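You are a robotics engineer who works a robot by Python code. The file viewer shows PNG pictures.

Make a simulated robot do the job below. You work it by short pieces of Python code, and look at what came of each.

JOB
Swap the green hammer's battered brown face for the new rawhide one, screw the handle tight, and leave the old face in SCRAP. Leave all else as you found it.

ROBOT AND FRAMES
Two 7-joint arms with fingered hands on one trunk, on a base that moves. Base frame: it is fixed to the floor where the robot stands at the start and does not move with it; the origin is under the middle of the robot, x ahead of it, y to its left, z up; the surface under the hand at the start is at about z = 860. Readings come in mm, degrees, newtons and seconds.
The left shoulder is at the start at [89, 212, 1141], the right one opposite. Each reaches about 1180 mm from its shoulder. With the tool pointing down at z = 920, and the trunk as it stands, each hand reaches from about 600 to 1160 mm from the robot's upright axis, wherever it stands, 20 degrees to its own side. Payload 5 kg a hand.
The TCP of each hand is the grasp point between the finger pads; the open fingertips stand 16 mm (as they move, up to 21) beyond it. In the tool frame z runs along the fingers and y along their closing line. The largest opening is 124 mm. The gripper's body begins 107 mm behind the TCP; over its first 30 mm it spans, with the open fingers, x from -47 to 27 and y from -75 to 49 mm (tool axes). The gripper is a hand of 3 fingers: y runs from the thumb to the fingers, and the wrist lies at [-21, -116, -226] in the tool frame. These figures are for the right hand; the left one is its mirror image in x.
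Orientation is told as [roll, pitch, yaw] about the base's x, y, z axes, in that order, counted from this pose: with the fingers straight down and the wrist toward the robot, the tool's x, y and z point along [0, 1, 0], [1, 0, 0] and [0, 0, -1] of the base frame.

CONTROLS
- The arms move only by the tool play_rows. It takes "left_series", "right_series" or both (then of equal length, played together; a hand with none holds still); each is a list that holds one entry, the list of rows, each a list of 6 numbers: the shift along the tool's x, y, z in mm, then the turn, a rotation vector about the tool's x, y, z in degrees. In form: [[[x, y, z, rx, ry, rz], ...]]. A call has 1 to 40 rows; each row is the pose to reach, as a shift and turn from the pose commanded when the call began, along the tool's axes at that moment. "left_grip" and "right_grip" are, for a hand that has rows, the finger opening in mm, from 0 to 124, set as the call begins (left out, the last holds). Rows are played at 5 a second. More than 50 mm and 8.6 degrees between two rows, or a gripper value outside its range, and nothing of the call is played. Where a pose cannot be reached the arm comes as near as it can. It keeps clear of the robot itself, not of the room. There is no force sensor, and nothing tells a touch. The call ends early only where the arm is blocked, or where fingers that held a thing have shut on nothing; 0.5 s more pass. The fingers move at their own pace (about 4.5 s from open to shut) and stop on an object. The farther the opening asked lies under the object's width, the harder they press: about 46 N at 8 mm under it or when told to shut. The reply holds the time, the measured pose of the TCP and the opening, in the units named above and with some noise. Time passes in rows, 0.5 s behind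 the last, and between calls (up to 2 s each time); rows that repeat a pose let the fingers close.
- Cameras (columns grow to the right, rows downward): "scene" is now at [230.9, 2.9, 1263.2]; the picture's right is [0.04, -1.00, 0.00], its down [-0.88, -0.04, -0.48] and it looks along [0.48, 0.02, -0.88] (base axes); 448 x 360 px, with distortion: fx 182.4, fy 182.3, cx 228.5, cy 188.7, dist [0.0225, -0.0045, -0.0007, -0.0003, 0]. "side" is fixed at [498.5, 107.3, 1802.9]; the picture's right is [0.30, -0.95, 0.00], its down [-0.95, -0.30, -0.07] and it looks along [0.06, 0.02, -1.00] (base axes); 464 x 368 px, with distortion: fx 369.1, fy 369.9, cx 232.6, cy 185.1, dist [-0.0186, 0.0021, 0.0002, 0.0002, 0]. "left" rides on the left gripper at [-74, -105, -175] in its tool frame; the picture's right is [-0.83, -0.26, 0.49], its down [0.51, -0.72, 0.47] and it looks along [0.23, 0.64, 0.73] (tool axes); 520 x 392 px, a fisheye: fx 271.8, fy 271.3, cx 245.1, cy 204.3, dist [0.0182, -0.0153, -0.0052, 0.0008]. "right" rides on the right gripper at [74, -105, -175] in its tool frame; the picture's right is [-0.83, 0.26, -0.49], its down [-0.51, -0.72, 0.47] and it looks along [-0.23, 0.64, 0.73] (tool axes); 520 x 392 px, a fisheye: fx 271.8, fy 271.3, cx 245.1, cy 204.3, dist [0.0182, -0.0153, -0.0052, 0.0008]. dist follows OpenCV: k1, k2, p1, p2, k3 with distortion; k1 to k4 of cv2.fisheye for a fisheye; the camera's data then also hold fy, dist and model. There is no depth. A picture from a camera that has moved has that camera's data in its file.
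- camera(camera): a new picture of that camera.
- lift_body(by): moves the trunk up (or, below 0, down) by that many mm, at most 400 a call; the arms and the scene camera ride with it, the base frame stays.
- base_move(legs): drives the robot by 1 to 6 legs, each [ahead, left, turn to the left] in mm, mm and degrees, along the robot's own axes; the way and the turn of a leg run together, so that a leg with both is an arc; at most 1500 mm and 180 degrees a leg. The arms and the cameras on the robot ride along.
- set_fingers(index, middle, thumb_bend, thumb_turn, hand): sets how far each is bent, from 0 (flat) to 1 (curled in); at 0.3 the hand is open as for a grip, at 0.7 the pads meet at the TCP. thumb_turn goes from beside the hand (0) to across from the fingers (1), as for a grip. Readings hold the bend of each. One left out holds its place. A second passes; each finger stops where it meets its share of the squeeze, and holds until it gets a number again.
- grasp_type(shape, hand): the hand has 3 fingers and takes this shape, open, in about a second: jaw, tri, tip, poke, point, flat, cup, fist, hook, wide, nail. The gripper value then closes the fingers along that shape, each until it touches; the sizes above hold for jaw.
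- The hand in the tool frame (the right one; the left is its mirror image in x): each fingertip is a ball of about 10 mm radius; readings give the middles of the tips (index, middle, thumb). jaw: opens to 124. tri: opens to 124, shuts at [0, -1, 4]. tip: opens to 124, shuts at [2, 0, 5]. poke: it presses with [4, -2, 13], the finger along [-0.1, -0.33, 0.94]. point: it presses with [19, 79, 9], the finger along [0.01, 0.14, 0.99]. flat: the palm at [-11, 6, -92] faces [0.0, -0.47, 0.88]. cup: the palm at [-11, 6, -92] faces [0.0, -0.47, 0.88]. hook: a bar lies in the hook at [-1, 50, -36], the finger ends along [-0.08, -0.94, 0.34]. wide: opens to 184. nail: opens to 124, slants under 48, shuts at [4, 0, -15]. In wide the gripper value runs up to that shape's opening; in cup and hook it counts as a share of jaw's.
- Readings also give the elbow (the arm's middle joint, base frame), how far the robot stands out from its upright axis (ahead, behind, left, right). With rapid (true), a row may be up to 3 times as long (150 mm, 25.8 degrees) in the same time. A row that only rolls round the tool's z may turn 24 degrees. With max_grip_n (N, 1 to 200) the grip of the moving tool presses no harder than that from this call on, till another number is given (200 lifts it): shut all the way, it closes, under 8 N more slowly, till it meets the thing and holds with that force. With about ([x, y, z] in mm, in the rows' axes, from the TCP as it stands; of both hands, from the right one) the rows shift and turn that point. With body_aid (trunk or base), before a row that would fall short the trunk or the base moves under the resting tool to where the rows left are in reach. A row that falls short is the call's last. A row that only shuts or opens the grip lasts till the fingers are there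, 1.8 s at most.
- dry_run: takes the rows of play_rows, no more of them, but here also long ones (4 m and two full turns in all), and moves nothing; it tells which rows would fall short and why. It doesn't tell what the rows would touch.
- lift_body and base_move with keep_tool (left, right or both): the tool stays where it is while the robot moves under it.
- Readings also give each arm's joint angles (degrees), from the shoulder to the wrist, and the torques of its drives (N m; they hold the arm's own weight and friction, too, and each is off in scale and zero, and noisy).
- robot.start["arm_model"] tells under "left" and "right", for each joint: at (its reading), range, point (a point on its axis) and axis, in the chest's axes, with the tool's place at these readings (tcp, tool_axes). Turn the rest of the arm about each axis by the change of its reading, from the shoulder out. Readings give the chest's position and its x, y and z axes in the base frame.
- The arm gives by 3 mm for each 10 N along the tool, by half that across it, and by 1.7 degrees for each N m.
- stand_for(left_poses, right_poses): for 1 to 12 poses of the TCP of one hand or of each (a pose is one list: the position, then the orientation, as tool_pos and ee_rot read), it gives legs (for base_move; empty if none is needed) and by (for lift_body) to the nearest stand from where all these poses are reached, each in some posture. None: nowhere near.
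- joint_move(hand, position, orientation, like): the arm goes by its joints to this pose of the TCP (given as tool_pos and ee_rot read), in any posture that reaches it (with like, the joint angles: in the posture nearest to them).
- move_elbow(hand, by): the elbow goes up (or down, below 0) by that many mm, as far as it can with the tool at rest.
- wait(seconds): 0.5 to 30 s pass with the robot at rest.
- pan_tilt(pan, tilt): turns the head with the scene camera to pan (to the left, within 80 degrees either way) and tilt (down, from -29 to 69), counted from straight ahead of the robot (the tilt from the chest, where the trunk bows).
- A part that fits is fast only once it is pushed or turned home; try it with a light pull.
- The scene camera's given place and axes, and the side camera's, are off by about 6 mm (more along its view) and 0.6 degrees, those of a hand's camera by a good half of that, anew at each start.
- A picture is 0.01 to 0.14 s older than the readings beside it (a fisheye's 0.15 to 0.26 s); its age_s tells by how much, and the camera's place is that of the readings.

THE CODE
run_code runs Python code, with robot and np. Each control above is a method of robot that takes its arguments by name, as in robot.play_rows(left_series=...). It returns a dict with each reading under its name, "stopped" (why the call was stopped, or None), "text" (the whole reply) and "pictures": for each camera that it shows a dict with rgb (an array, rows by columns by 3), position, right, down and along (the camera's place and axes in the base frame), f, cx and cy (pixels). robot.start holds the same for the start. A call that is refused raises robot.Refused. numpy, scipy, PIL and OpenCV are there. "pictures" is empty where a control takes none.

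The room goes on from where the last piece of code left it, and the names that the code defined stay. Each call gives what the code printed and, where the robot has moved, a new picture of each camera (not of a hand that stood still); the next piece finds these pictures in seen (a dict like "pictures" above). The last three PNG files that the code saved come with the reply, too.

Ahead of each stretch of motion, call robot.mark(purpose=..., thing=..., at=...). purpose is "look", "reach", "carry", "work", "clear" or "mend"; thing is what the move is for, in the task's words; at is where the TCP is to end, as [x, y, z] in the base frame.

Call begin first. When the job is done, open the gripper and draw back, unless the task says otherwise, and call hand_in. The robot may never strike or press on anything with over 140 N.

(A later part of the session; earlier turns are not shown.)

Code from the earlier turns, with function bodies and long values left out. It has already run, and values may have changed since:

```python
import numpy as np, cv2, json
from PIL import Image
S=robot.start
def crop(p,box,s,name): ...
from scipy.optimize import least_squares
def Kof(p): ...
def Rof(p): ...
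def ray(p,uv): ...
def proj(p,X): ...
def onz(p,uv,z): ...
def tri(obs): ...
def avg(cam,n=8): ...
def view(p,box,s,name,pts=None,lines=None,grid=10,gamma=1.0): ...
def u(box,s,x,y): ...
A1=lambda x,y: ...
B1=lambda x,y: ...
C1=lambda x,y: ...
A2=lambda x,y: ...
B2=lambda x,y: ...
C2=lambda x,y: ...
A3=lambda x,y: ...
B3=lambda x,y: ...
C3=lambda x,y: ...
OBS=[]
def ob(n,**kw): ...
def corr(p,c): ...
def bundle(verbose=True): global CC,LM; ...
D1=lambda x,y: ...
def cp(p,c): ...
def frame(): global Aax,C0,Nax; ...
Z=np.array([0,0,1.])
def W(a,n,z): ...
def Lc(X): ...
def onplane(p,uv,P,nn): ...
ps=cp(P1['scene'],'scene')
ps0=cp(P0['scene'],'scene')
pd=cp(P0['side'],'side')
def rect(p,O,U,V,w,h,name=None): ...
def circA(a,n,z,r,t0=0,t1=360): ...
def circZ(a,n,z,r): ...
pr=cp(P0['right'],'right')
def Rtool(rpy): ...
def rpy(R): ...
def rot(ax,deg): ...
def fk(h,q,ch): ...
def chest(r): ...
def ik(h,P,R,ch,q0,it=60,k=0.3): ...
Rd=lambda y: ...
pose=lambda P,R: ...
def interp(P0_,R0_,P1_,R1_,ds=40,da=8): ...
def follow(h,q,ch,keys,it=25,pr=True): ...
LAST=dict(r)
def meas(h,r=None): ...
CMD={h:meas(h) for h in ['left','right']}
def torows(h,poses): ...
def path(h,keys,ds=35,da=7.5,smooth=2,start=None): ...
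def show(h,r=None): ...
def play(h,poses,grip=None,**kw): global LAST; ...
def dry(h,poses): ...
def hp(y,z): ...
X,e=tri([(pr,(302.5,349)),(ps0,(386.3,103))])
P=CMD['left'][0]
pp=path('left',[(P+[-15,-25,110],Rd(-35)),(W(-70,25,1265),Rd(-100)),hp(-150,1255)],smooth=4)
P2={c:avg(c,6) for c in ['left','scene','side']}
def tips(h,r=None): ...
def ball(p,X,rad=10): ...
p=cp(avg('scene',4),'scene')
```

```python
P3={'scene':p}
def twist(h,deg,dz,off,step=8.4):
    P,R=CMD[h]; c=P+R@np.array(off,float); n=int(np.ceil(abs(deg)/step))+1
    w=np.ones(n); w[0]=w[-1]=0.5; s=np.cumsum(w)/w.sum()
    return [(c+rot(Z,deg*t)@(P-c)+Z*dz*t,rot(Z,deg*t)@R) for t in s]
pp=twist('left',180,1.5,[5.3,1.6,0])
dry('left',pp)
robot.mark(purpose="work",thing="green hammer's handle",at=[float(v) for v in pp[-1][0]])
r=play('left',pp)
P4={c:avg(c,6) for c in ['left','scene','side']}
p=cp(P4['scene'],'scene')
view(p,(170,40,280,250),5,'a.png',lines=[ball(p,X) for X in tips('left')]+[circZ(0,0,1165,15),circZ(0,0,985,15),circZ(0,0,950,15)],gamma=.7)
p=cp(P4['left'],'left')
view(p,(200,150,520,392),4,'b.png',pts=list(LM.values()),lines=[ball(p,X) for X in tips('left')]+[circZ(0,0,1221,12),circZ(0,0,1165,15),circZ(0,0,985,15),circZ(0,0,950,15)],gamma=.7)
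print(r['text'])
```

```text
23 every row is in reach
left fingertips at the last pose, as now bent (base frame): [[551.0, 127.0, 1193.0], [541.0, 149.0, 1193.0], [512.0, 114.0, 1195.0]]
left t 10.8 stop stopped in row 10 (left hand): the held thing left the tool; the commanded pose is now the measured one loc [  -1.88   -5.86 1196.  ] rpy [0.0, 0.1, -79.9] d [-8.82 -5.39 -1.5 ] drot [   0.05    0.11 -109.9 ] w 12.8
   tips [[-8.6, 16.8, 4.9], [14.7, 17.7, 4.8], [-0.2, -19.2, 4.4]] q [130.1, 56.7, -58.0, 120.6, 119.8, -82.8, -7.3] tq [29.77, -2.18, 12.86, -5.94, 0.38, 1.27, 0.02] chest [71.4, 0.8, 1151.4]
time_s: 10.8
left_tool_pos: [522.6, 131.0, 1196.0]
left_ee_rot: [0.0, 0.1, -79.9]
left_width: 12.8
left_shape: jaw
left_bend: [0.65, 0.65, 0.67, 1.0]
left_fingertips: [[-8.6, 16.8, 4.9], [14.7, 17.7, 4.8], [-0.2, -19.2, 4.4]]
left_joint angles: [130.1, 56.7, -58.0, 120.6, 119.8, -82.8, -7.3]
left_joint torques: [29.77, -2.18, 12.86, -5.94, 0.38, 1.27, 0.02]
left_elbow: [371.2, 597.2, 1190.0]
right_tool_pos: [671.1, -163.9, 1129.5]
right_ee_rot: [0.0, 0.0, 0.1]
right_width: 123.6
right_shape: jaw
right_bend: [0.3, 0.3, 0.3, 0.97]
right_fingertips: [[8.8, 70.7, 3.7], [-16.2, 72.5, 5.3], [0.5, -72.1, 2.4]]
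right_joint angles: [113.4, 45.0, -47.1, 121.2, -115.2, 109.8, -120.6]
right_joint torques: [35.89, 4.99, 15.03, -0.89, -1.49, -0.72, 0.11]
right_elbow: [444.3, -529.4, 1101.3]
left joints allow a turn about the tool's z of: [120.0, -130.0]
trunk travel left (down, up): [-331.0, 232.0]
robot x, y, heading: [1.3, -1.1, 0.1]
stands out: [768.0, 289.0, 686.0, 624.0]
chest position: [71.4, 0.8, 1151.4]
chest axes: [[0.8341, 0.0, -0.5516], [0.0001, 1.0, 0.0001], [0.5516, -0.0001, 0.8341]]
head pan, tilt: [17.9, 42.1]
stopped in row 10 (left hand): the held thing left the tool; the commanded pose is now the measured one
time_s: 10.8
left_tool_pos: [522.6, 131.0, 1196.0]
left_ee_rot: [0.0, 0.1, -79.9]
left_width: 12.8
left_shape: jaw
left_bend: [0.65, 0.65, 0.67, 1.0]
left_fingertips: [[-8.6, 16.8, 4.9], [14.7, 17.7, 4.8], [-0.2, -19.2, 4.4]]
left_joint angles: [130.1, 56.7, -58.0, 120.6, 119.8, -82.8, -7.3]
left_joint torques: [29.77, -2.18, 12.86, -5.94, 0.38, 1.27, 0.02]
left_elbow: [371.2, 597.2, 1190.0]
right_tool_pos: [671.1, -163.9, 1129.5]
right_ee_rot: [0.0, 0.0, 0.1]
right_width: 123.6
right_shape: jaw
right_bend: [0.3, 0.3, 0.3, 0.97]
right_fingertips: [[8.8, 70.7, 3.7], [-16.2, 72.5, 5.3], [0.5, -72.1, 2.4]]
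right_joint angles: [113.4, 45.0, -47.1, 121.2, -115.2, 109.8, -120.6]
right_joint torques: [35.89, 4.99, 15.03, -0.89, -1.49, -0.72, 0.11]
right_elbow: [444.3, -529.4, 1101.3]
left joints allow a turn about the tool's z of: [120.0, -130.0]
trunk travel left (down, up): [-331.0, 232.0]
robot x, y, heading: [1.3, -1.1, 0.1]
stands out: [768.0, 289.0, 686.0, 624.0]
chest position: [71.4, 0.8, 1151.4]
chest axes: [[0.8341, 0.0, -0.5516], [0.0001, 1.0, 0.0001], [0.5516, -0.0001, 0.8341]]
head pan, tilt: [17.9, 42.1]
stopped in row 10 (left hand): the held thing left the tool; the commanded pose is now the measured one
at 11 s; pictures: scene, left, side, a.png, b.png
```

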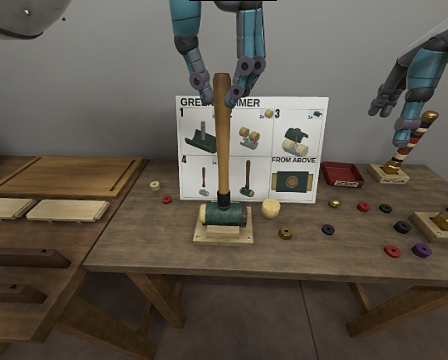

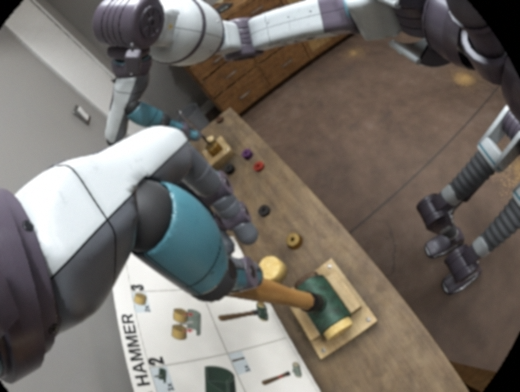

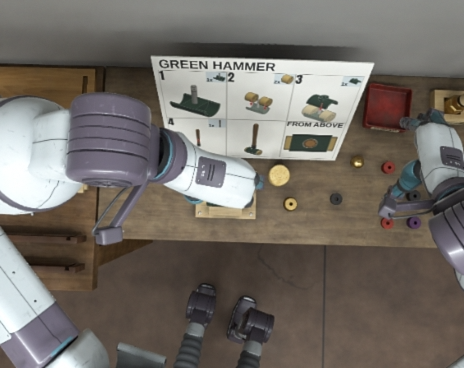

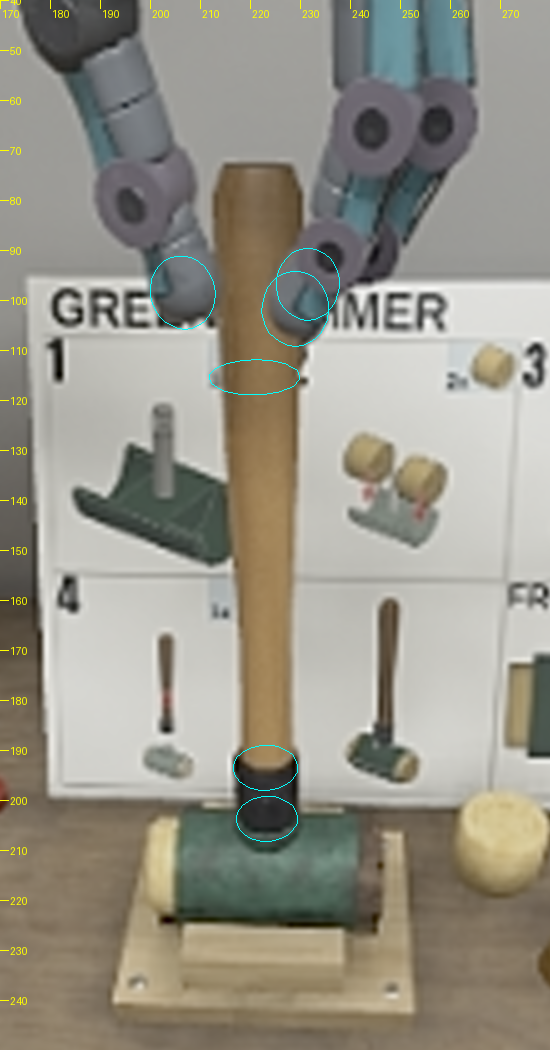

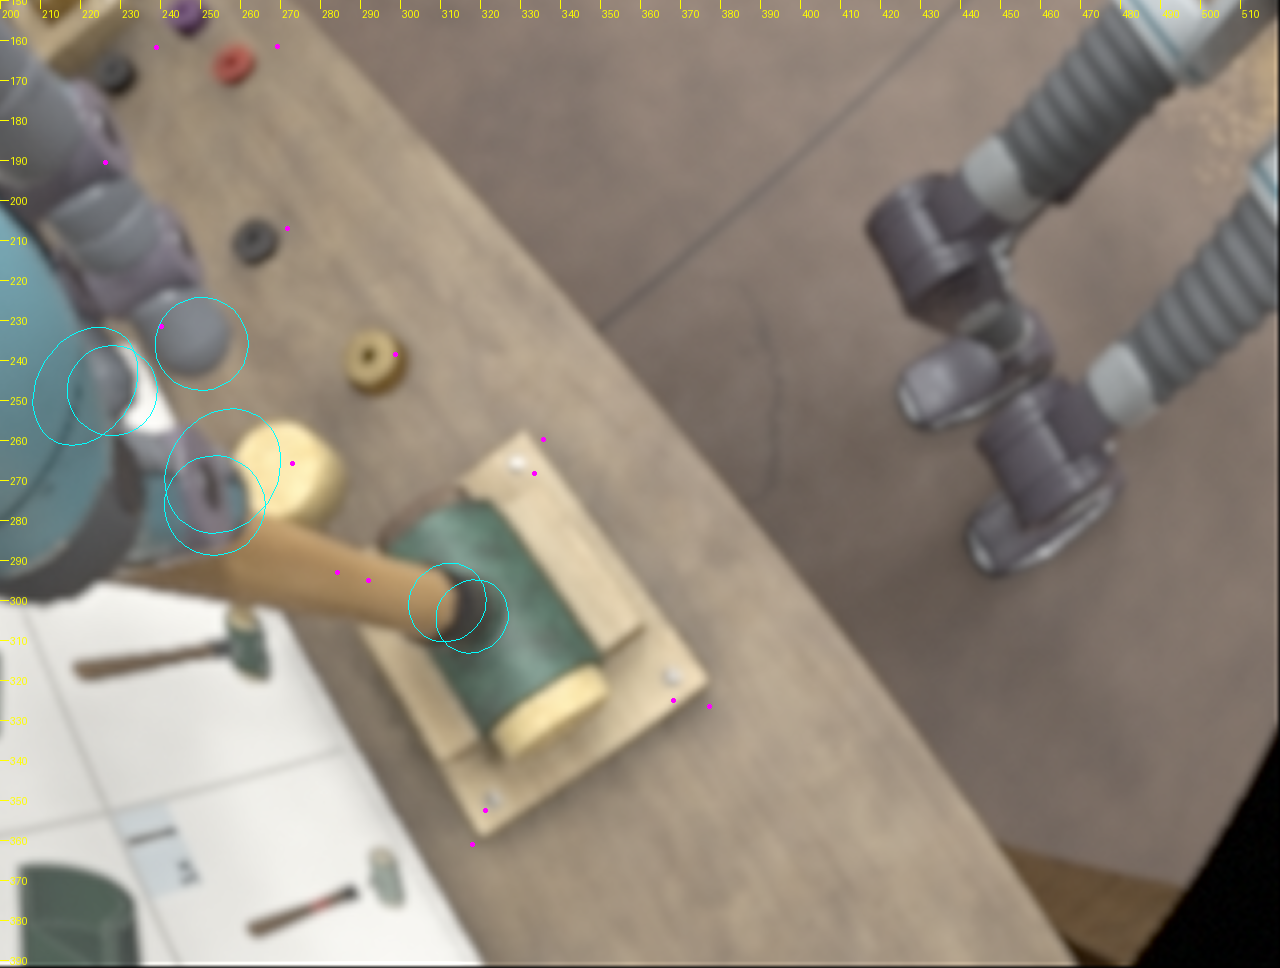

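```python
r=robot.camera(camera='scene'); print(r['text'])
P4={c:avg(c,6) for c in ['left','scene','side','right']}
p=cp(P4['scene'],'scene')
if 'left_fingertips' in r: LAST=r
print(Lc(tips('left')))
LL=[circZ(0,0,1221,12),circZ(0,0,985,15),circZ(0,0,950,15)]
view(p,(185,55,260,125),12,'a.png',lines=[ball(p,X) for X in tips('left')]+LL,gamma=.7)
view(p,(190,175,255,245),10,'b1.png',lines=LL,gamma=.6)
view(P3['scene'],(190,175,255,245),10,'b2.png',lines=LL,gamma=.6)
def hcat(fs,name): Image.fromarray(np.hstack([np.array(Image.open(f)) for f in fs])).save(name)
hcat(['b2.png','b1.png'],'b.png')
import os; os.remove('b1.png'); os.remove('b2.png')
p=cp(P4['left'],'left')
view(p,(190,200,390,370),6,'c.png',pts=list(LM.values()),lines=[ball(p,X) for X in tips('left')]+LL,gamma=.7)
```

```text
taken
[[  14.03  -15.99 1191.07]
 [  17.11    7.12 1191.17]
 [ -21.02   -4.26 1191.63]]
at 11 s; pictures: a.png, b.png, c.png
```

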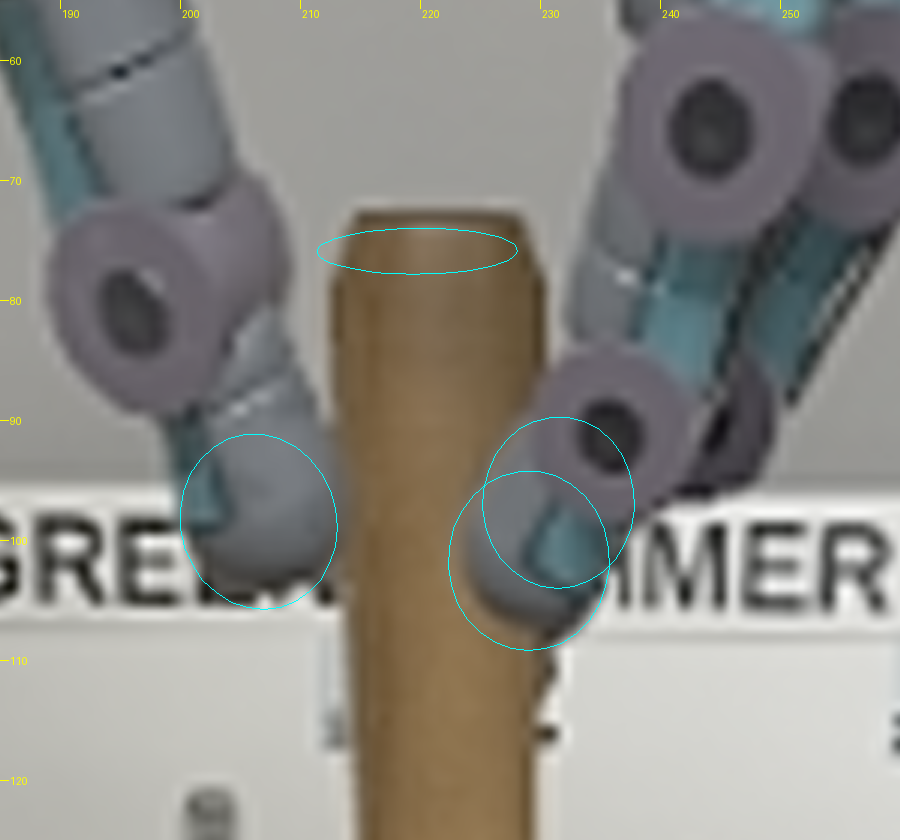

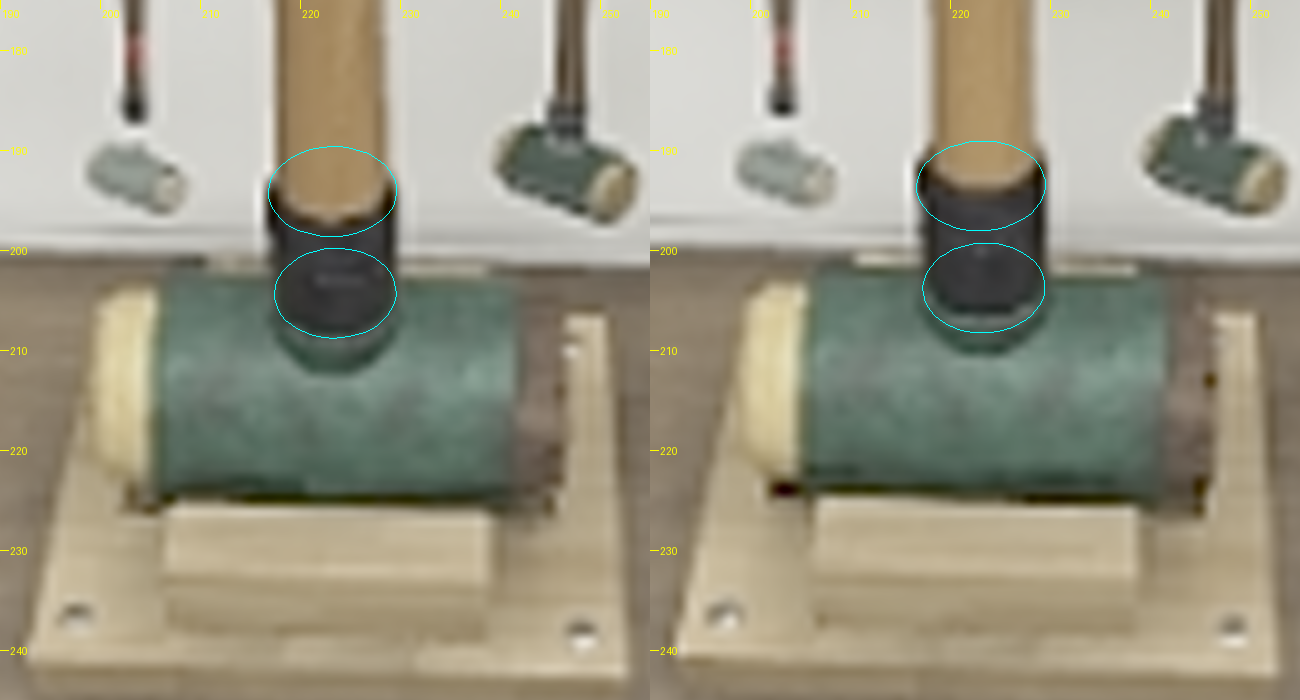

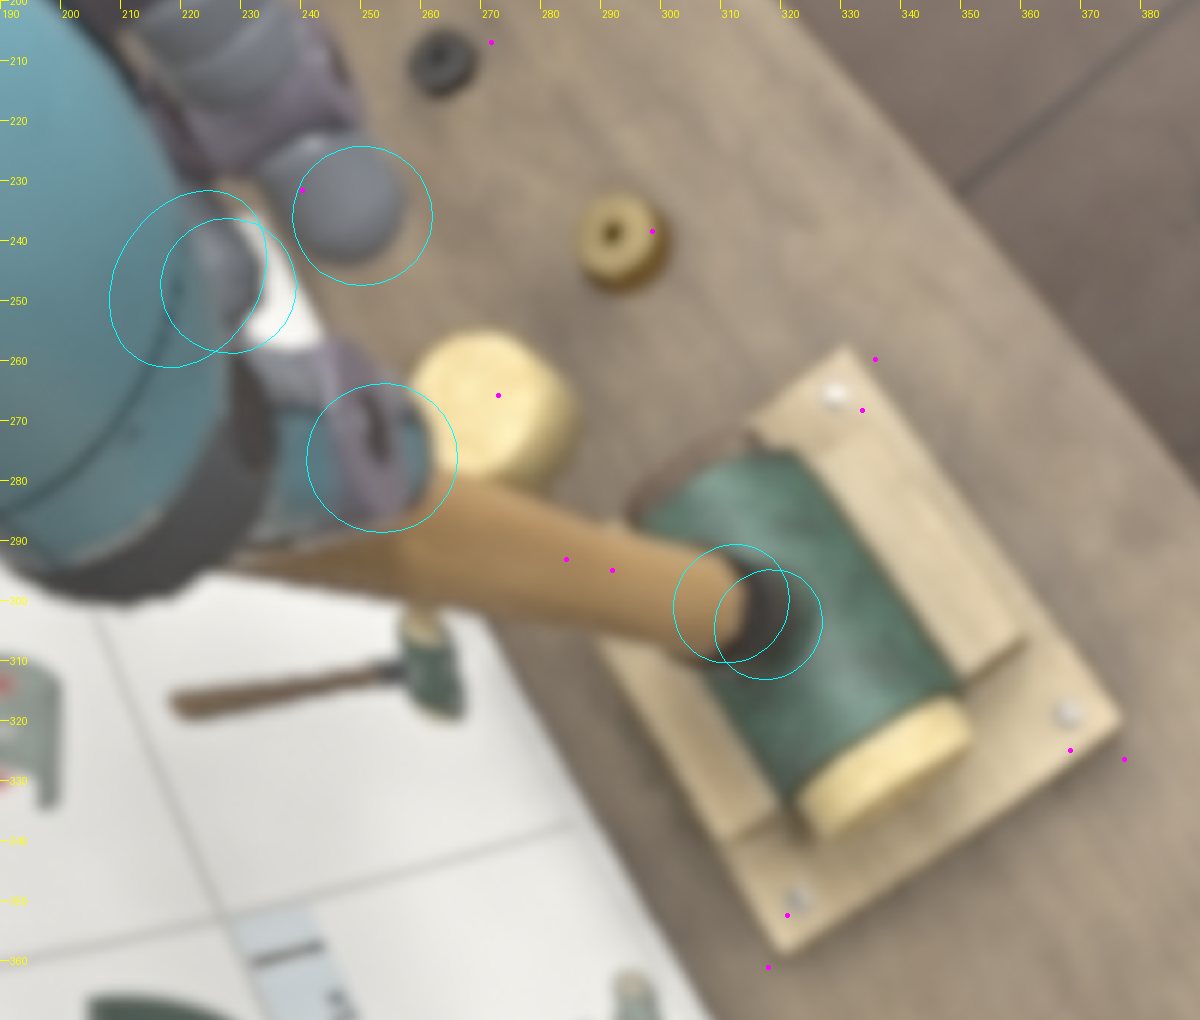

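```python
for c in ['scene','left','side','right']:
    ps_=[robot.camera(camera=c)['pictures'][c] for i in range(4)]
    print(c,[q['age_s'] for q in ps_],ps_[0]['position'],P4[c]['position'],ps_[0]['right'],P4[c]['right'])
Q={c:avg(c,6) for c in ['left','scene','side']}
for c in Q:
    d=np.abs(Q[c]['rgb']-P4[c]['rgb']).mean(2); print(c,d.mean(),np.percentile(d,99.9))
E1=lambda x,y:u((190,200),6,x,y)
ob_=dict(sFR=E1(835,394),cFR=E1(846,345),sFL=E1(1070,714),cFL=E1(1122,718),sBL=E1(797,898),cBL=E1(785,955),brass=E1(612,232),blk=E1(436,58),newtop=E1(478,401))
def pnp(p,ob_,sig=(3,3,3,3,3,3)):
    f=lambda c:np.r_[np.ravel([proj(corr(p,c),LM[k])-v for k,v in ob_.items()])/.35,c/np.array(sig)]
    s=least_squares(f,np.zeros(6)); print('pnp',s.x,np.abs(s.fun[:-6]).max()*.35); return corr(p,s.x)
plq=pnp(cp(Q['left'],'left'),ob_,(8,8,8,4,4,4))
def tilt(pts,th,zc=910):
    c=W(0,0,zc); return [c+rot(Aax,-th)@(np.array(x)-c) for x in pts]
def hlines(th):
    return [tilt(circZ(0,0,z,r_),th) for z,r_ in [(1221,12),(1209,15.5),(1165,15),(1080,13.3),(985,15),(950,15)]]
view(plq,(190,200,390,370),6,'c.png',pts=list(LM.values()),lines=hlines(6),gamma=.7)
p=cp(Q['scene'],'scene')
view(p,(185,55,260,225),7,'a.png',lines=hlines(6),gamma=.7)
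p=cp(Q['side'],'side')
view(p,(180,130,280,230),9,'b.png',lines=hlines(6),gamma=.7)
```

```text
scene [0.108, 0.108, 0.108, 0.108] [ 246.9   26.8 1288.3] [ 246.9   26.8 1288.3] [ 0.31 -0.95  0.  ] [ 0.31 -0.95  0.  ]
left [0.234, 0.234, 0.234, 0.234] [ 430.7  221.2 1371. ] [ 430.7  221.2 1371. ] [-0.86  0.11 -0.49] [-0.86  0.11 -0.49]
side [0.122, 0.122, 0.122, 0.122] [ 498.5  107.3 1802.9] [ 498.5  107.3 1802.9] [ 0.3  -0.95  0.  ] [ 0.3  -0.95  0.  ]
right [0.223, 0.223, 0.223, 0.223] [ 567.9  -91.  1305.3] [ 567.9  -91.  1305.3] [ 0.26 -0.83  0.49] [ 0.26 -0.83  0.49]
left 1.0968106793999652 3.1111111111111143
scene 0.3475243193342151 1.2777777777777761
side 0.34787033566550063 1.2777777777777715
pnp [-10.36   6.34  -1.67   1.35   2.75   3.1 ] 1.0038472849284972
at 11 s; pictures: c.png, a.png, b.png
```

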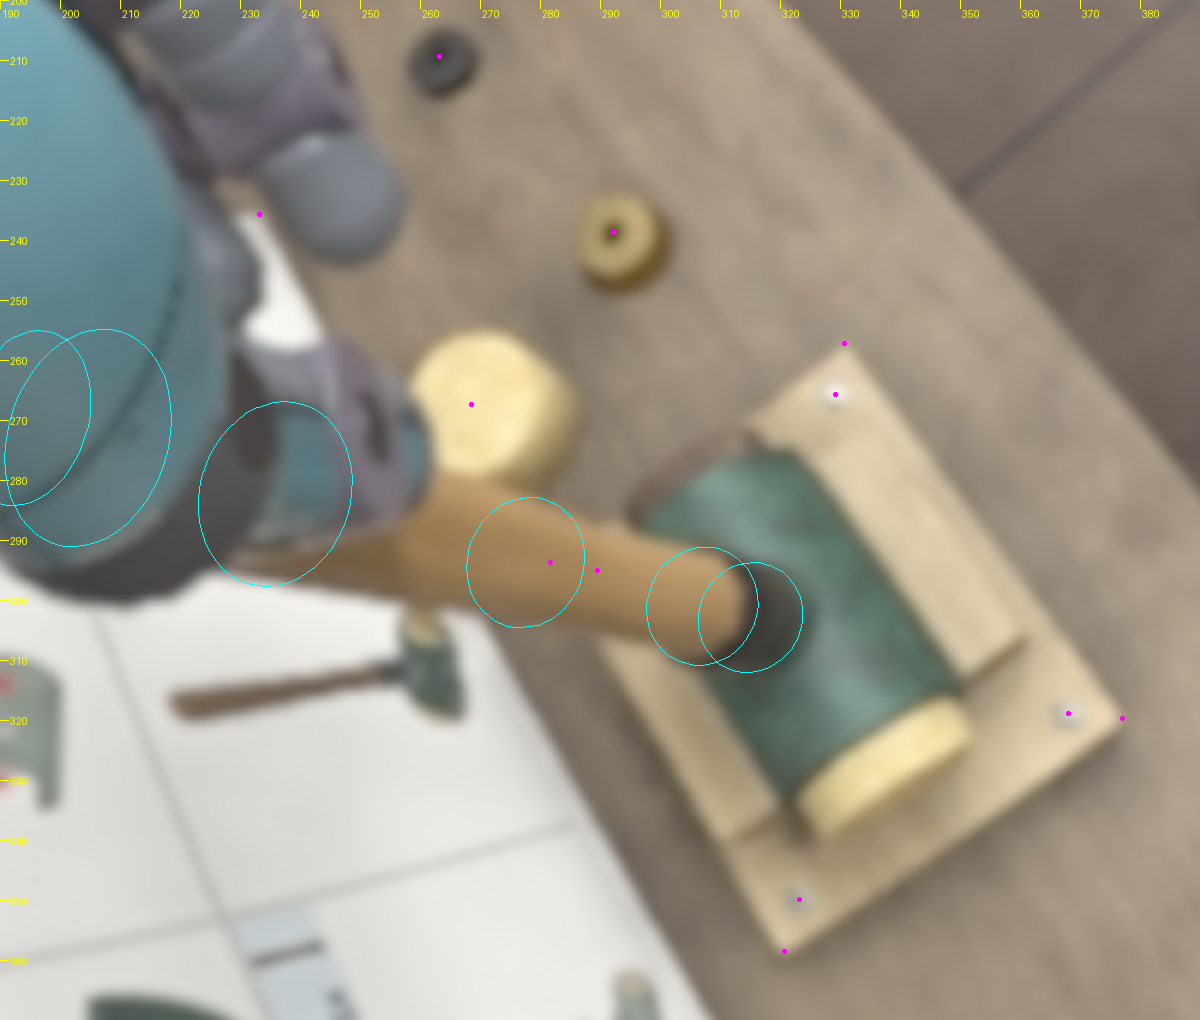

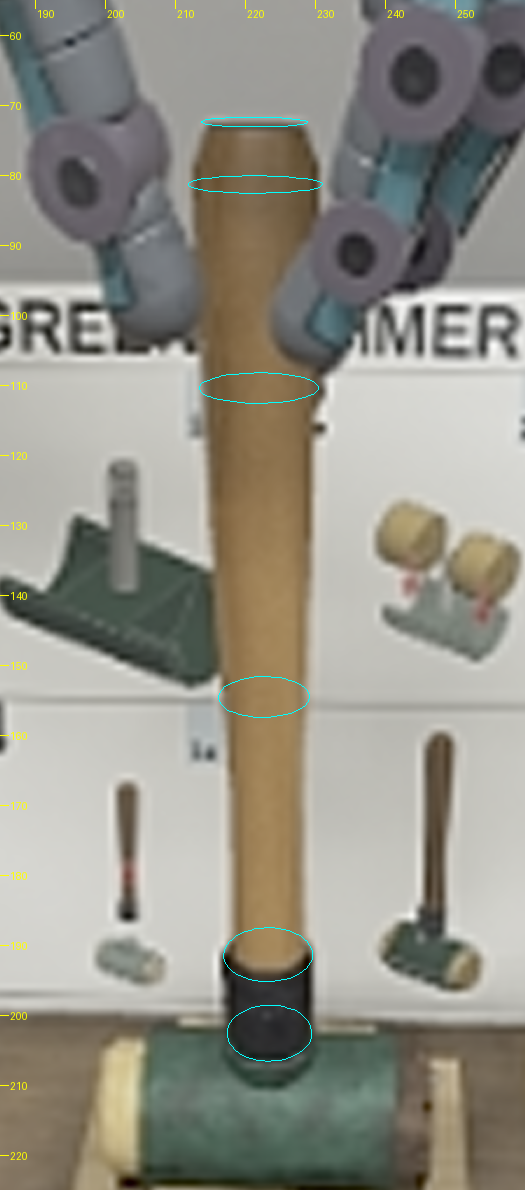

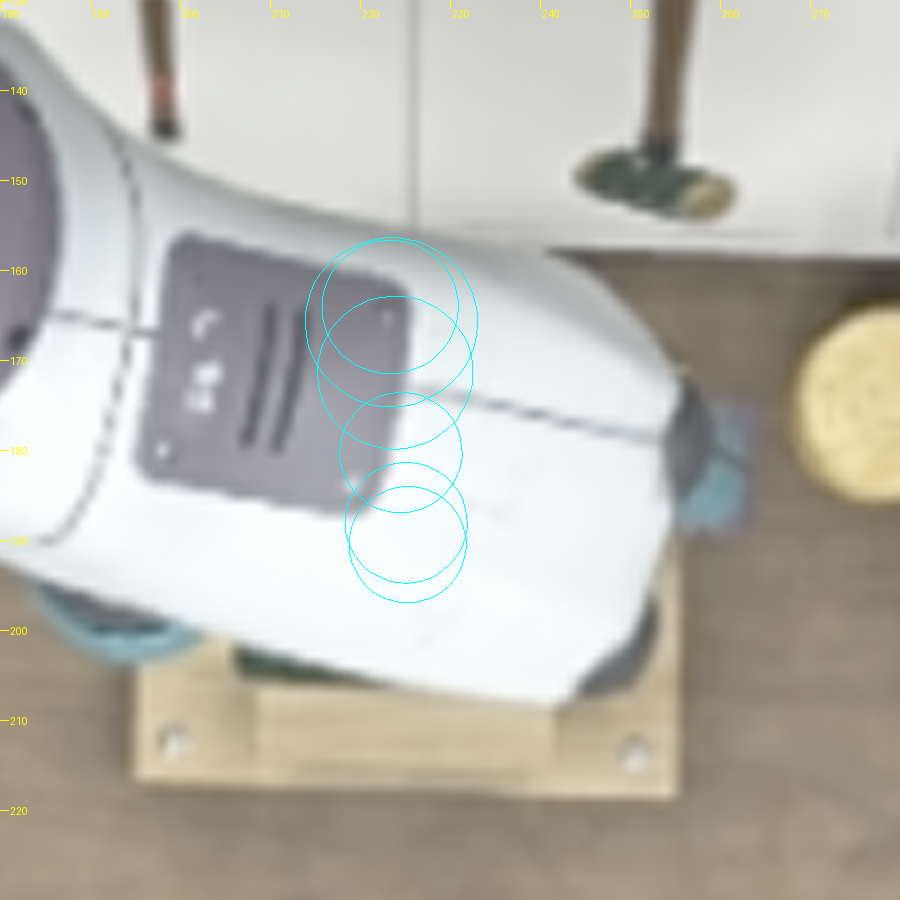

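```python
def unwrap(p,th,z0=950,z1=1220):
    zs=np.linspace(z1,z0,810); xs=np.linspace(-20,20,240)
    c=W(0,0,910); Rt=rot(Aax,-th)
    X=np.array([[c+Rt@(W(x,0,z)-c) for x in xs[[0,-1]]] for z in zs[[0,-1]]])
    im=rect(p,X[0,0],X[0,1]-X[0,0],X[1,0]-X[0,0],240,810).astype(float)
    g=im[...,0]; m=cv2.GaussianBlur(g[:,70:170].mean(1,keepdims=True),(1,0),sigmaX=1,sigmaY=25)
    return np.clip(128+(g/m-1)*500,0,255).astype(np.uint8)
Image.fromarray(np.hstack([unwrap(ps,0),unwrap(cp(P2['scene'],'scene'),0),unwrap(P3['scene'],0),unwrap(cp(Q['scene'],'scene'),6)])).save('a.png')
def enh(p,box,s,lo,hi):
    q=dict(p); q['rgb']=(np.asarray(p['rgb'],float)-lo)*255/(hi-lo); view(q,box,s,'t.png'); a=np.array(Image.open('t.png')); os.remove('t.png'); return a
Image.fromarray(np.hstack([enh(x,(205,180,240,220),13,0,90) for x in [ps,P3['scene'],Q['scene']]])).save('b.png')
Image.fromarray(enh(pd,(208,172,238,202),25,60,220)).save('c.png')
```

```text
at 11 s; pictures: a.png, b.png, c.png
```

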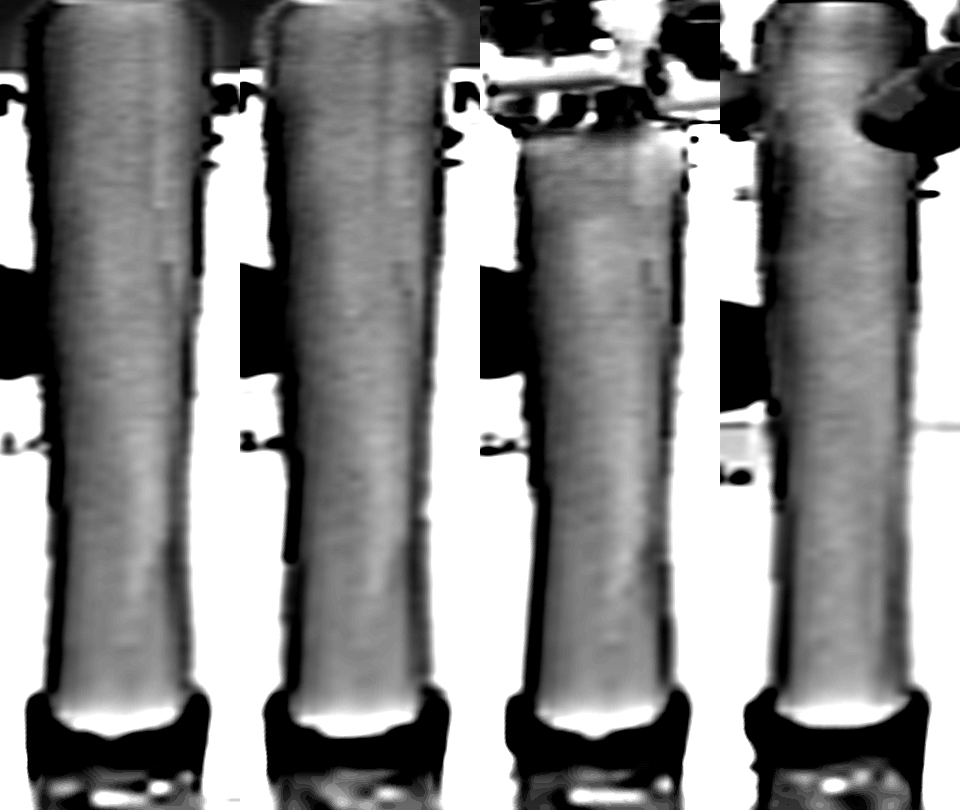

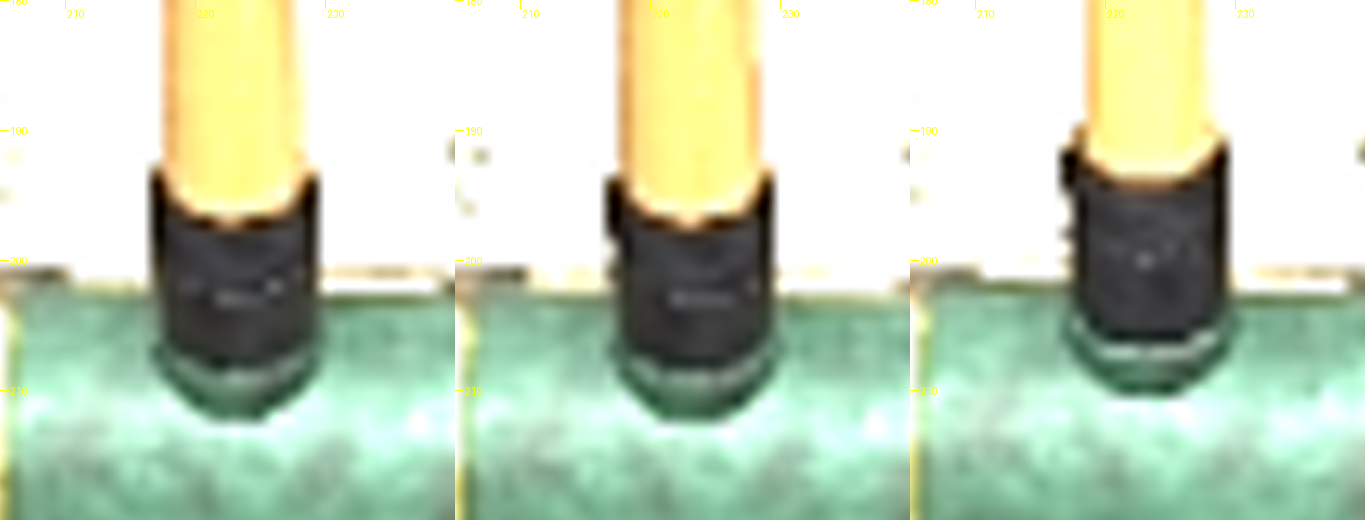

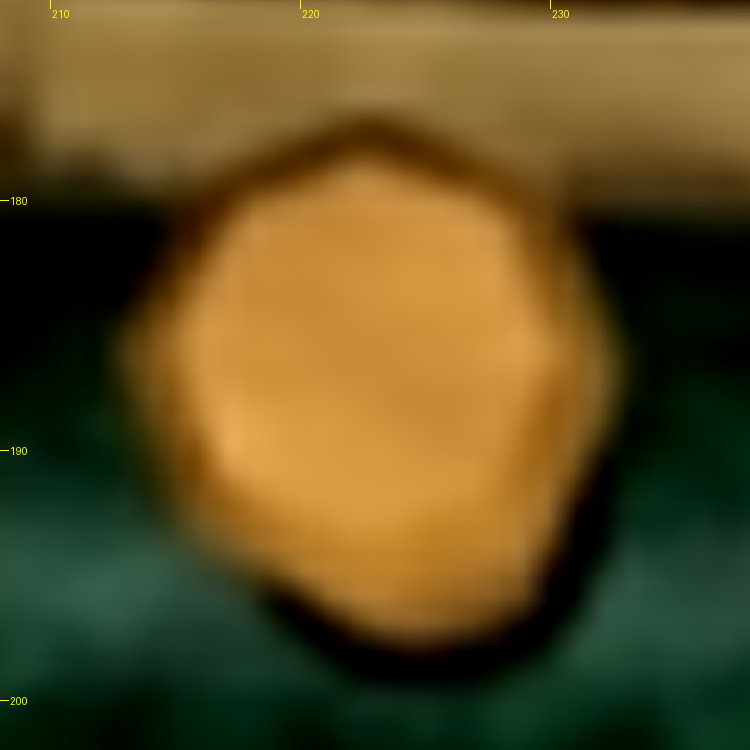

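```python
robot.mark(purpose="mend",thing="green hammer's handle",at=[float(v) for v in W(0,29,1194)])
r=play('left',[CMD['left']],grip=54)
Q={c:avg(c,6) for c in ['left','scene']}
p=cp(Q['left'],'left')
view(p,(190,200,390,370),6,'c.png',pts=list(LM.values()),lines=hlines(6)+[ball(p,X) for X in tips('left')],gamma=.7)
p=cp(Q['scene'],'scene')
view(p,(165,55,280,245),6,'a.png',pts=list(LM.values()),lines=hlines(6)+[ball(p,X) for X in tips('left')],gamma=.7)
```

```text
left t 12.2 stop None loc [  -2.16   -5.37 1195.9 ] rpy [0.0, 0.1, -79.9] d [-0.28  0.49 -0.1 ] drot [0. 0. 0.] w 49.5
   tips [[-8.5, 36.4, 4.2], [16.0, 36.0, 4.6], [1.3, -37.8, 4.7]] q [130.1, 56.7, -58.0, 120.7, 119.8, -82.8, -7.3] tq [30.19, -2.6, 12.73, -6.41, 0.45, 1.17, 0.13] chest [71.8, 0.9, 1151.4]
at 12 s; pictures: scene, left, side, c.png, a.png
```

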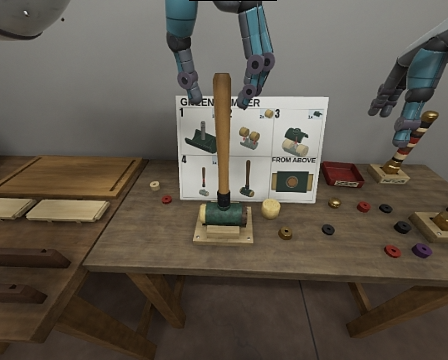

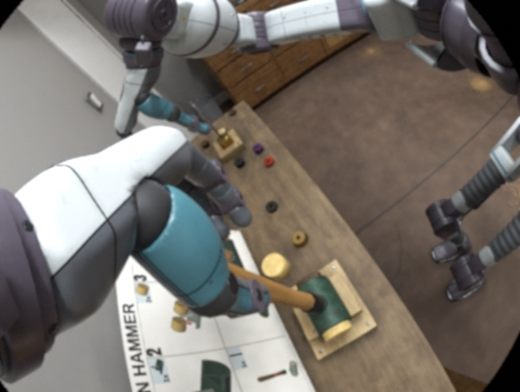

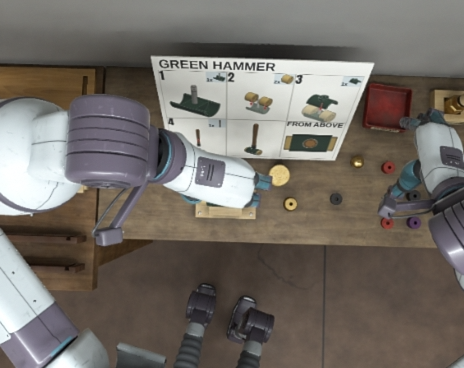

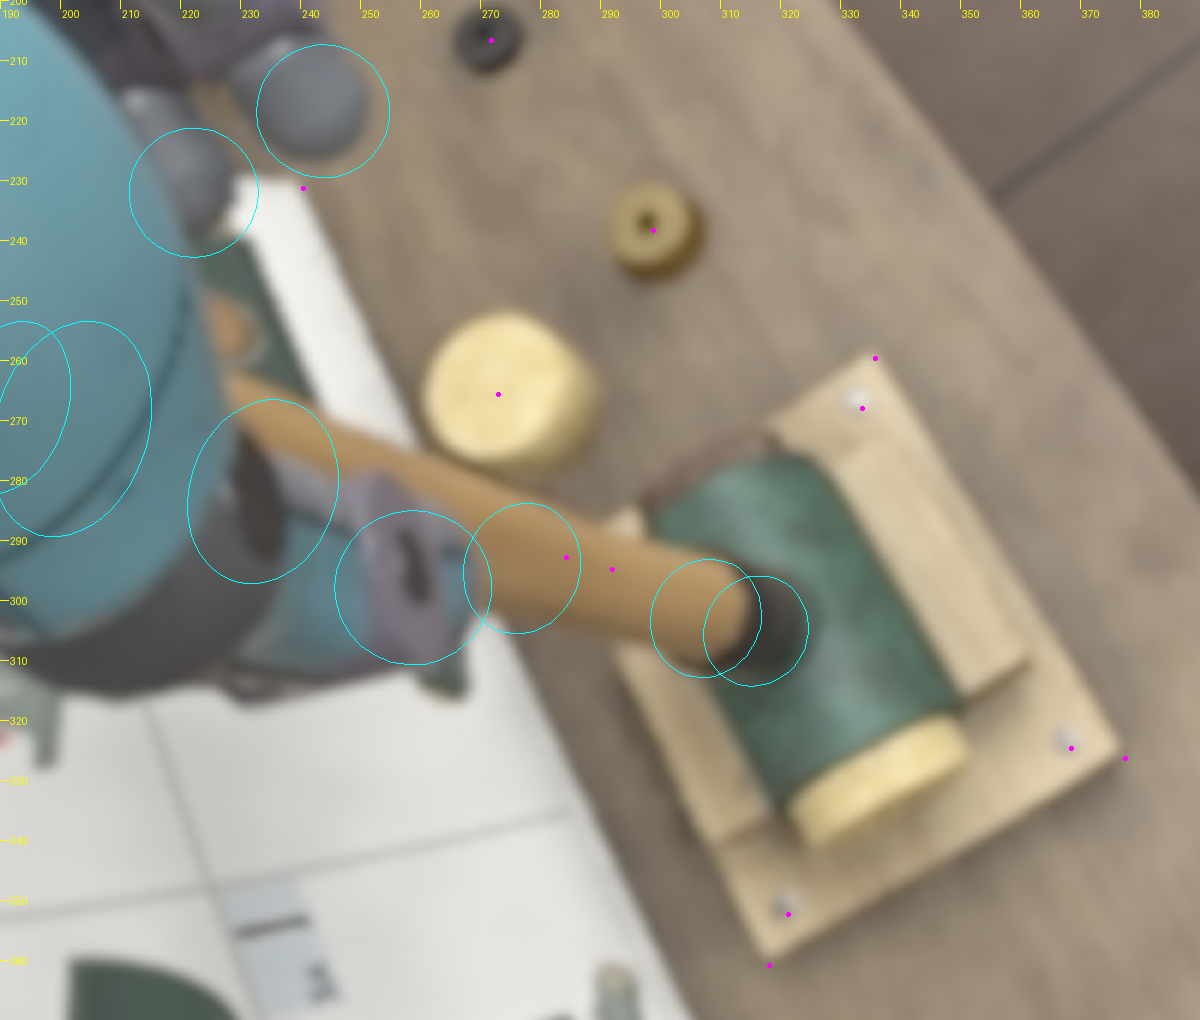

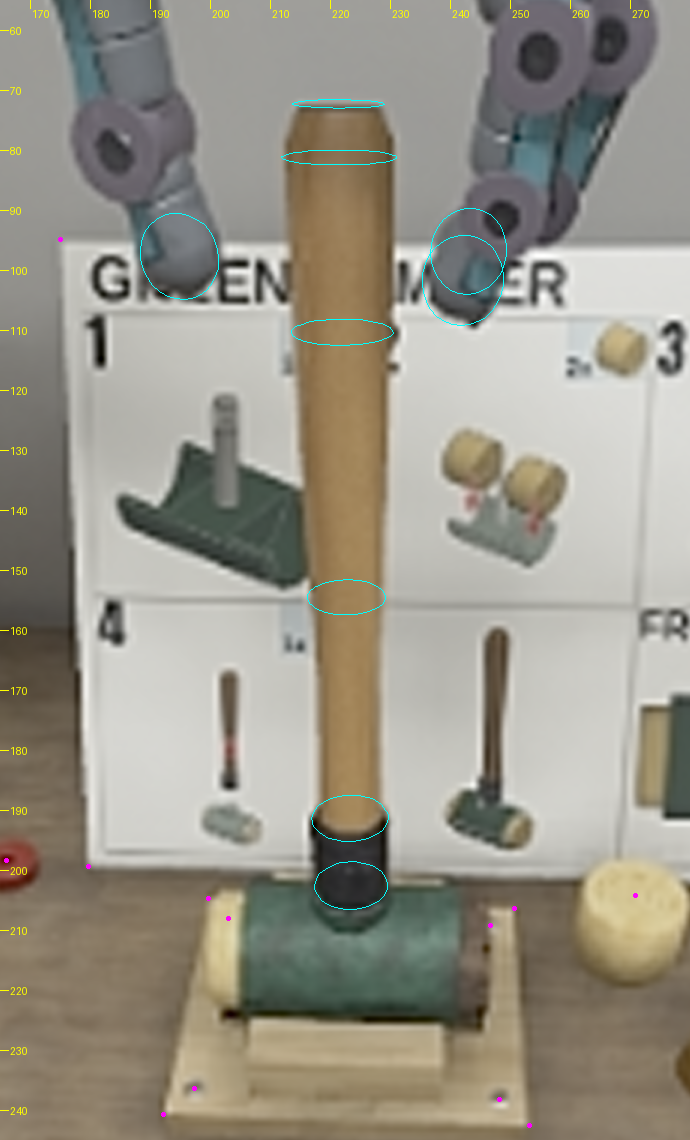

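```python
for n,xy in dict(sFR=(858,399),cFR=(872,349),sFL=(1067,741),cFL=(1122,747),sBL=(787,907),cBL=(767,961),brass=(647,221),blk=(485,32),newtop=(499,387)).items():
    OBS.append((n,'left',Q['left'],np.array(E1(*xy))))
C0old=C0.copy()
bundle(); frame()
from scipy.ndimage import map_coordinates, gaussian_filter1d
def hrad(s): return np.interp(s,[0,35,36,47,130,215,259,271],[15,15,12.5,12.4,12.9,14.5,15,12])
def samp(p,uv):
    return np.stack([map_coordinates(np.asarray(p['rgb'],float)[...,k],[uv[:,1],uv[:,0]],order=3,mode='nearest') for k in range(3)],1)
def hedges(p,B,T,ss,sides=(1,-1),rng=2.5):
    ax=(T-B)/np.linalg.norm(T-B); out=[]
    for s in ss:
        c=B+ax*s; e=np.cross(ax,c-p['position']); e/=np.linalg.norm(e)
        for sd in sides:
            uv=proj(p,c+sd*e*hrad(s)); nn=proj(p,c+sd*e*(hrad(s)+1))-uv; nn/=np.linalg.norm(nn)
            t=np.arange(-rng,rng+.01,0.1); col=samp(p,uv+t[:,None]*nn)
            g=np.linalg.norm(gaussian_filter1d(col,3,axis=0,order=1,mode='nearest'),axis=1); i=g.argmax()
            if 2<i<len(t)-3 and g[i]>1.0: out.append((p,ray(p,uv+t[i]*nn),s,sd))
    return out
def hfit(B,T,spec,fixB=False):
    B=B.copy();T=T.copy()
    for it in range(2):
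        E=sum([hedges(p,B,T,ss,sd) for p,ss,sd in spec],[])
        def f(x):
            b=B+[x[0],x[1],0]; t=T+[x[2],x[3],0]; ax=(t-b)/np.linalg.norm(t-b); r_=[]
            for p,d,s,sd in E:
                e=np.cross(ax,d); e/=np.linalg.norm(e); r_.append((p['position']-b)@e-sd*(hrad(s)+x[4]))
            return np.r_[r_,x[:2]*(5 if fixB else .02),x[2:4]*.02,x[4]]
        s=least_squares(f,np.zeros(5),loss='soft_l1',f_scale=.5); x=s.x
        B=B+[x[0],x[1],0]; T=T+[x[2],x[3],0]
    print('B',Lc(B),'T',Lc(T),'dr %.2f'%x[4],'n',len(E),'mad %.2f'%np.median(np.abs(s.fun)))
    return B,T
B,T=tilt([W(0,0,950),W(0,0,1221)],6)
B,T=hfit(B,T,[(cp(Q['scene'],'scene'),np.arange(45,255,6),(1,-1)),(cp(Q['left'],'left'),np.arange(45,130,6),(1,-1))])
p=cp(Q['left'],'left')
for sd in (1,-1): print(sd,[np.round(proj(p,p['position']+100*e[1])).tolist() for e in hedges(p,B,T,[150,180,210],(sd,))])
```

```text
{'side': array([-0.69,  3.44,  4.09, -0.13,  0.3 ,  0.16]), 'scene': array([-0.66,  8.85,  0.6 , -0.55,  0.14,  0.07]), 'left': array([-2.35,  1.97, -7.05, -0.29,  0.24,  0.27]), 'right': array([ 3.11,  1.86, -0.32,  0.12, -0.13,  0.02])}
bdBL [578.6  295.64 863.  ] [('side', [0.1, -0.0]), ('scene', [-0.2, 0.1]), ('left', [0.0, -0.0]), ('scene', [0.0, 0.1])]
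bdBR [ 690.87 -110.27  865.72] [('side', [0.0, -0.2]), ('scene', [0.1, -0.7]), ('right', [-0.0, 0.1]), ('left', [0.0, 0.1]), ('scene', [-0.2, 0.4])]
bdTL [ 723.08  335.6  1125.9 ] [('side', [0.1, 0.2]), ('left', [-0.2, -0.1]), ('scene', [0.2, 0.3])]
bdTR [ 835.5   -68.84 1126.63] [('side', [-0.2, 0.2]), ('right', [0.3, -0.1]), ('scene', [-0.2, 0.2])]
blk [ 597.67 -139.83  870.81] [('side', [0.2, 0.0]), ('scene', [0.1, -0.1]), ('right', [-0.1, -0.1]), ('left', [0.3, 0.1])]
blk2 [ 662.35 -324.4   878.26] [('side', [-0.0, -0.0]), ('scene', [0.1, 0.0])]
brass [551.29 -32.45 877.51] [('side', [0.2, -0.1]), ('scene', [0.0, -0.2]), ('right', [0.1, 0.1]), ('scene', [-0.2, -0.0]), ('left', [0.3, 0.1])]
cBL [564.72 219.16 878.91] [('side', [-0.2, 0.1]), ('left', [-0.2, 0.0]), ('left', [-0.1, -0.4])]
cBR [605.12  73.13 877.69] [('side', [-0.0, 0.1]), ('scene', [0.2, 0.1]), ('left', [-0.0, -0.1]), ('right', [-0.1, -0.1])]
cFL [448.95 186.36 877.77] [('side', [0.0, 0.0]), ('scene', [0.2, 0.4]), ('left', [0.2, -0.1]), ('scene', [-0.2, -0.2]), ('left', [-0.0, 0.3])]
cFR [488.93  41.1  880.  ] [('side', [-0.1, 0.0]), ('scene', [0.1, 0.1]), ('scene', [0.1, -0.1]), ('left', [0.0, 0.0])]
cream [606.4  404.04 877.34] [('side', [-0.3, -0.3]), ('scene', [-0.1, 0.1]), ('left', [0.3, -0.0]), ('scene', [-0.0, -0.1])]
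newtop [610.06  18.23 899.89] [('side', [0.0, -0.1]), ('scene', [-0.1, 0.2]), ('left', [0.1, 0.1]), ('right', [-0.0, 0.1]), ('left', [-0.5, -0.0])]
purple [ 597.75 -342.4   880.24] [('side', [0.1, 0.1]), ('scene', [0.1, -0.0]), ('right', [-0.1, -0.1])]
red1 [ 712.64 -243.23  878.  ] [('side', [-0.1, -0.0]), ('scene', [0.1, 0.0])]
red2 [ 577.24 -280.55  870.81] [('side', [0.2, 0.2]), ('scene', [0.1, -0.0]), ('right', [-0.2, -0.2])]
red3 [564.27 334.33 869.42] [('side', [-0.0, -0.0]), ('scene', [0.0, -0.1]), ('left', [0.0, 0.0]), ('scene', [-0.0, 0.1])]
sBL [556.23 204.52 877.23] [('side', [-0.1, -0.1]), ('left', [0.0, 0.1]), ('left', [-0.1, -0.1])]
sBR [590.03  81.61 878.35] [('side', [-0.2, 0.1]), ('scene', [-0.3, -0.0]), ('left', [-0.2, -0.3]), ('right', [0.1, 0.4])]
sFL [463.52 179.04 879.08] [('side', [-0.0, -0.2]), ('scene', [-0.0, -0.1]), ('left', [-0.0, 0.1]), ('scene', [0.3, -0.0]), ('left', [0.1, -0.1])]
sFR [497.75  55.49 878.81] [('side', [0.4, -0.1]), ('scene', [-0.0, -0.3]), ('left', [0.1, 0.1]), ('scene', [-0.1, 0.2]), ('left', [0.1, 0.2])]
tabFL [325.93 409.3  861.48] [('side', [0.0, -0.0]), ('scene', [-0.0, 0.0])]
[526.91 130.05 878.48] [0.96 0.27 0.  ] 15.504482129410427
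B [  0.26   4.02 949.78] T [  -0.13   32.63 1219.3 ] dr -0.36 n 94 mad 0.36
1 [[233.0, 294.0]]
-1 [[272.0, 280.0], [258.0, 272.0], [242.0, 265.0]]
at 12 s; pictures: none, as the robot has not moved
```

```python
ax=(T-B)/np.linalg.norm(T-B); th=np.degrees(np.arcsin(ax@Nax)); print(th)
HO=np.array([2.0,1.5,0])
Rg=rot(Aax,-th)@Rd(-75); Pg=B+ax*246-Rg@HO
r=play('left',path('left',[(Pg,Rg)],ds=10),grip=44)
r=play('left',[CMD['left']],grip=0)
def cen(h):
    t=np.array(LAST[h+'_fingertips'])[:,:2]; A=2*(t[1:]-t[0]); b=(t[1:]**2).sum(1)-(t[0]**2).sum(); c=np.linalg.solve(A,b); return c,np.linalg.norm(t[0]-c)
print(cen('left'))
def look_handle(n=5,lr=130):
    global B,T,Q
    Q={c:avg(c,n) for c in ['left','scene']}
    B,T=hfit(B,T,[(cp(Q['scene'],'scene'),np.arange(45,215,6),(1,-1)),(cp(Q['left'],'left'),np.arange(45,lr,6),(1,-1))])
    P,R=meas('left'); ax=(T-B)/np.linalg.norm(T-B); c=B+ax*((P-B)@ax); print('handle in tool',R.T@(c-P),'axis in tool',R.T@ax*57.3)
look_handle()
```

```text
6.059879756250593
left t 13.4 stop None loc [  -0.46   26.58 1194.1 ] rpy [-6.2, -0.1, -75.1] d [ 1.15 -1.43 -0.52] drot [-0.08  0.12 -0.1 ] w 45.2
   tips [[-9.1, 31.8, 5.3], [15.2, 31.2, 4.8], [-0.5, -32.6, 2.6]] q [128.7, 55.9, -59.0, 115.3, 120.5, -83.9, -5.0] tq [32.58, -2.07, 13.5, -4.89, 0.5, 1.26, 0.02] chest [73.0, 1.0, 1150.6]
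left t 16.0 stop None loc [  -0.16   26.19 1195.8 ] rpy [-6.1, -0.1, -75.2] d [ 1.46 -1.82  1.18] drot [-0.06  0.03 -0.2 ] w 16.0
   tips [[-7.1, 5.7, 0.8], [14.9, 4.3, -2.5], [-2.5, -6.8, -1.6]] q [128.8, 55.8, -59.0, 115.3, 120.4, -83.9, -5.0] tq [32.6, -1.99, 13.17, -5.54, 0.61, 1.18, 0.14] chest [72.7, 0.5, 1150.7]
(array([3.75, 2.6 ]), np.float64(11.28255586776119))
B [  0.41   7.76 949.78] T [   2.06   35.53 1219.3 ] dr -1.26 n 64 mad 0.34
handle in tool [ 6.91  1.98 -0.01] axis in tool [ -0.21   0.38 -57.3 ]
at 17 s; pictures: scene, left, side
```

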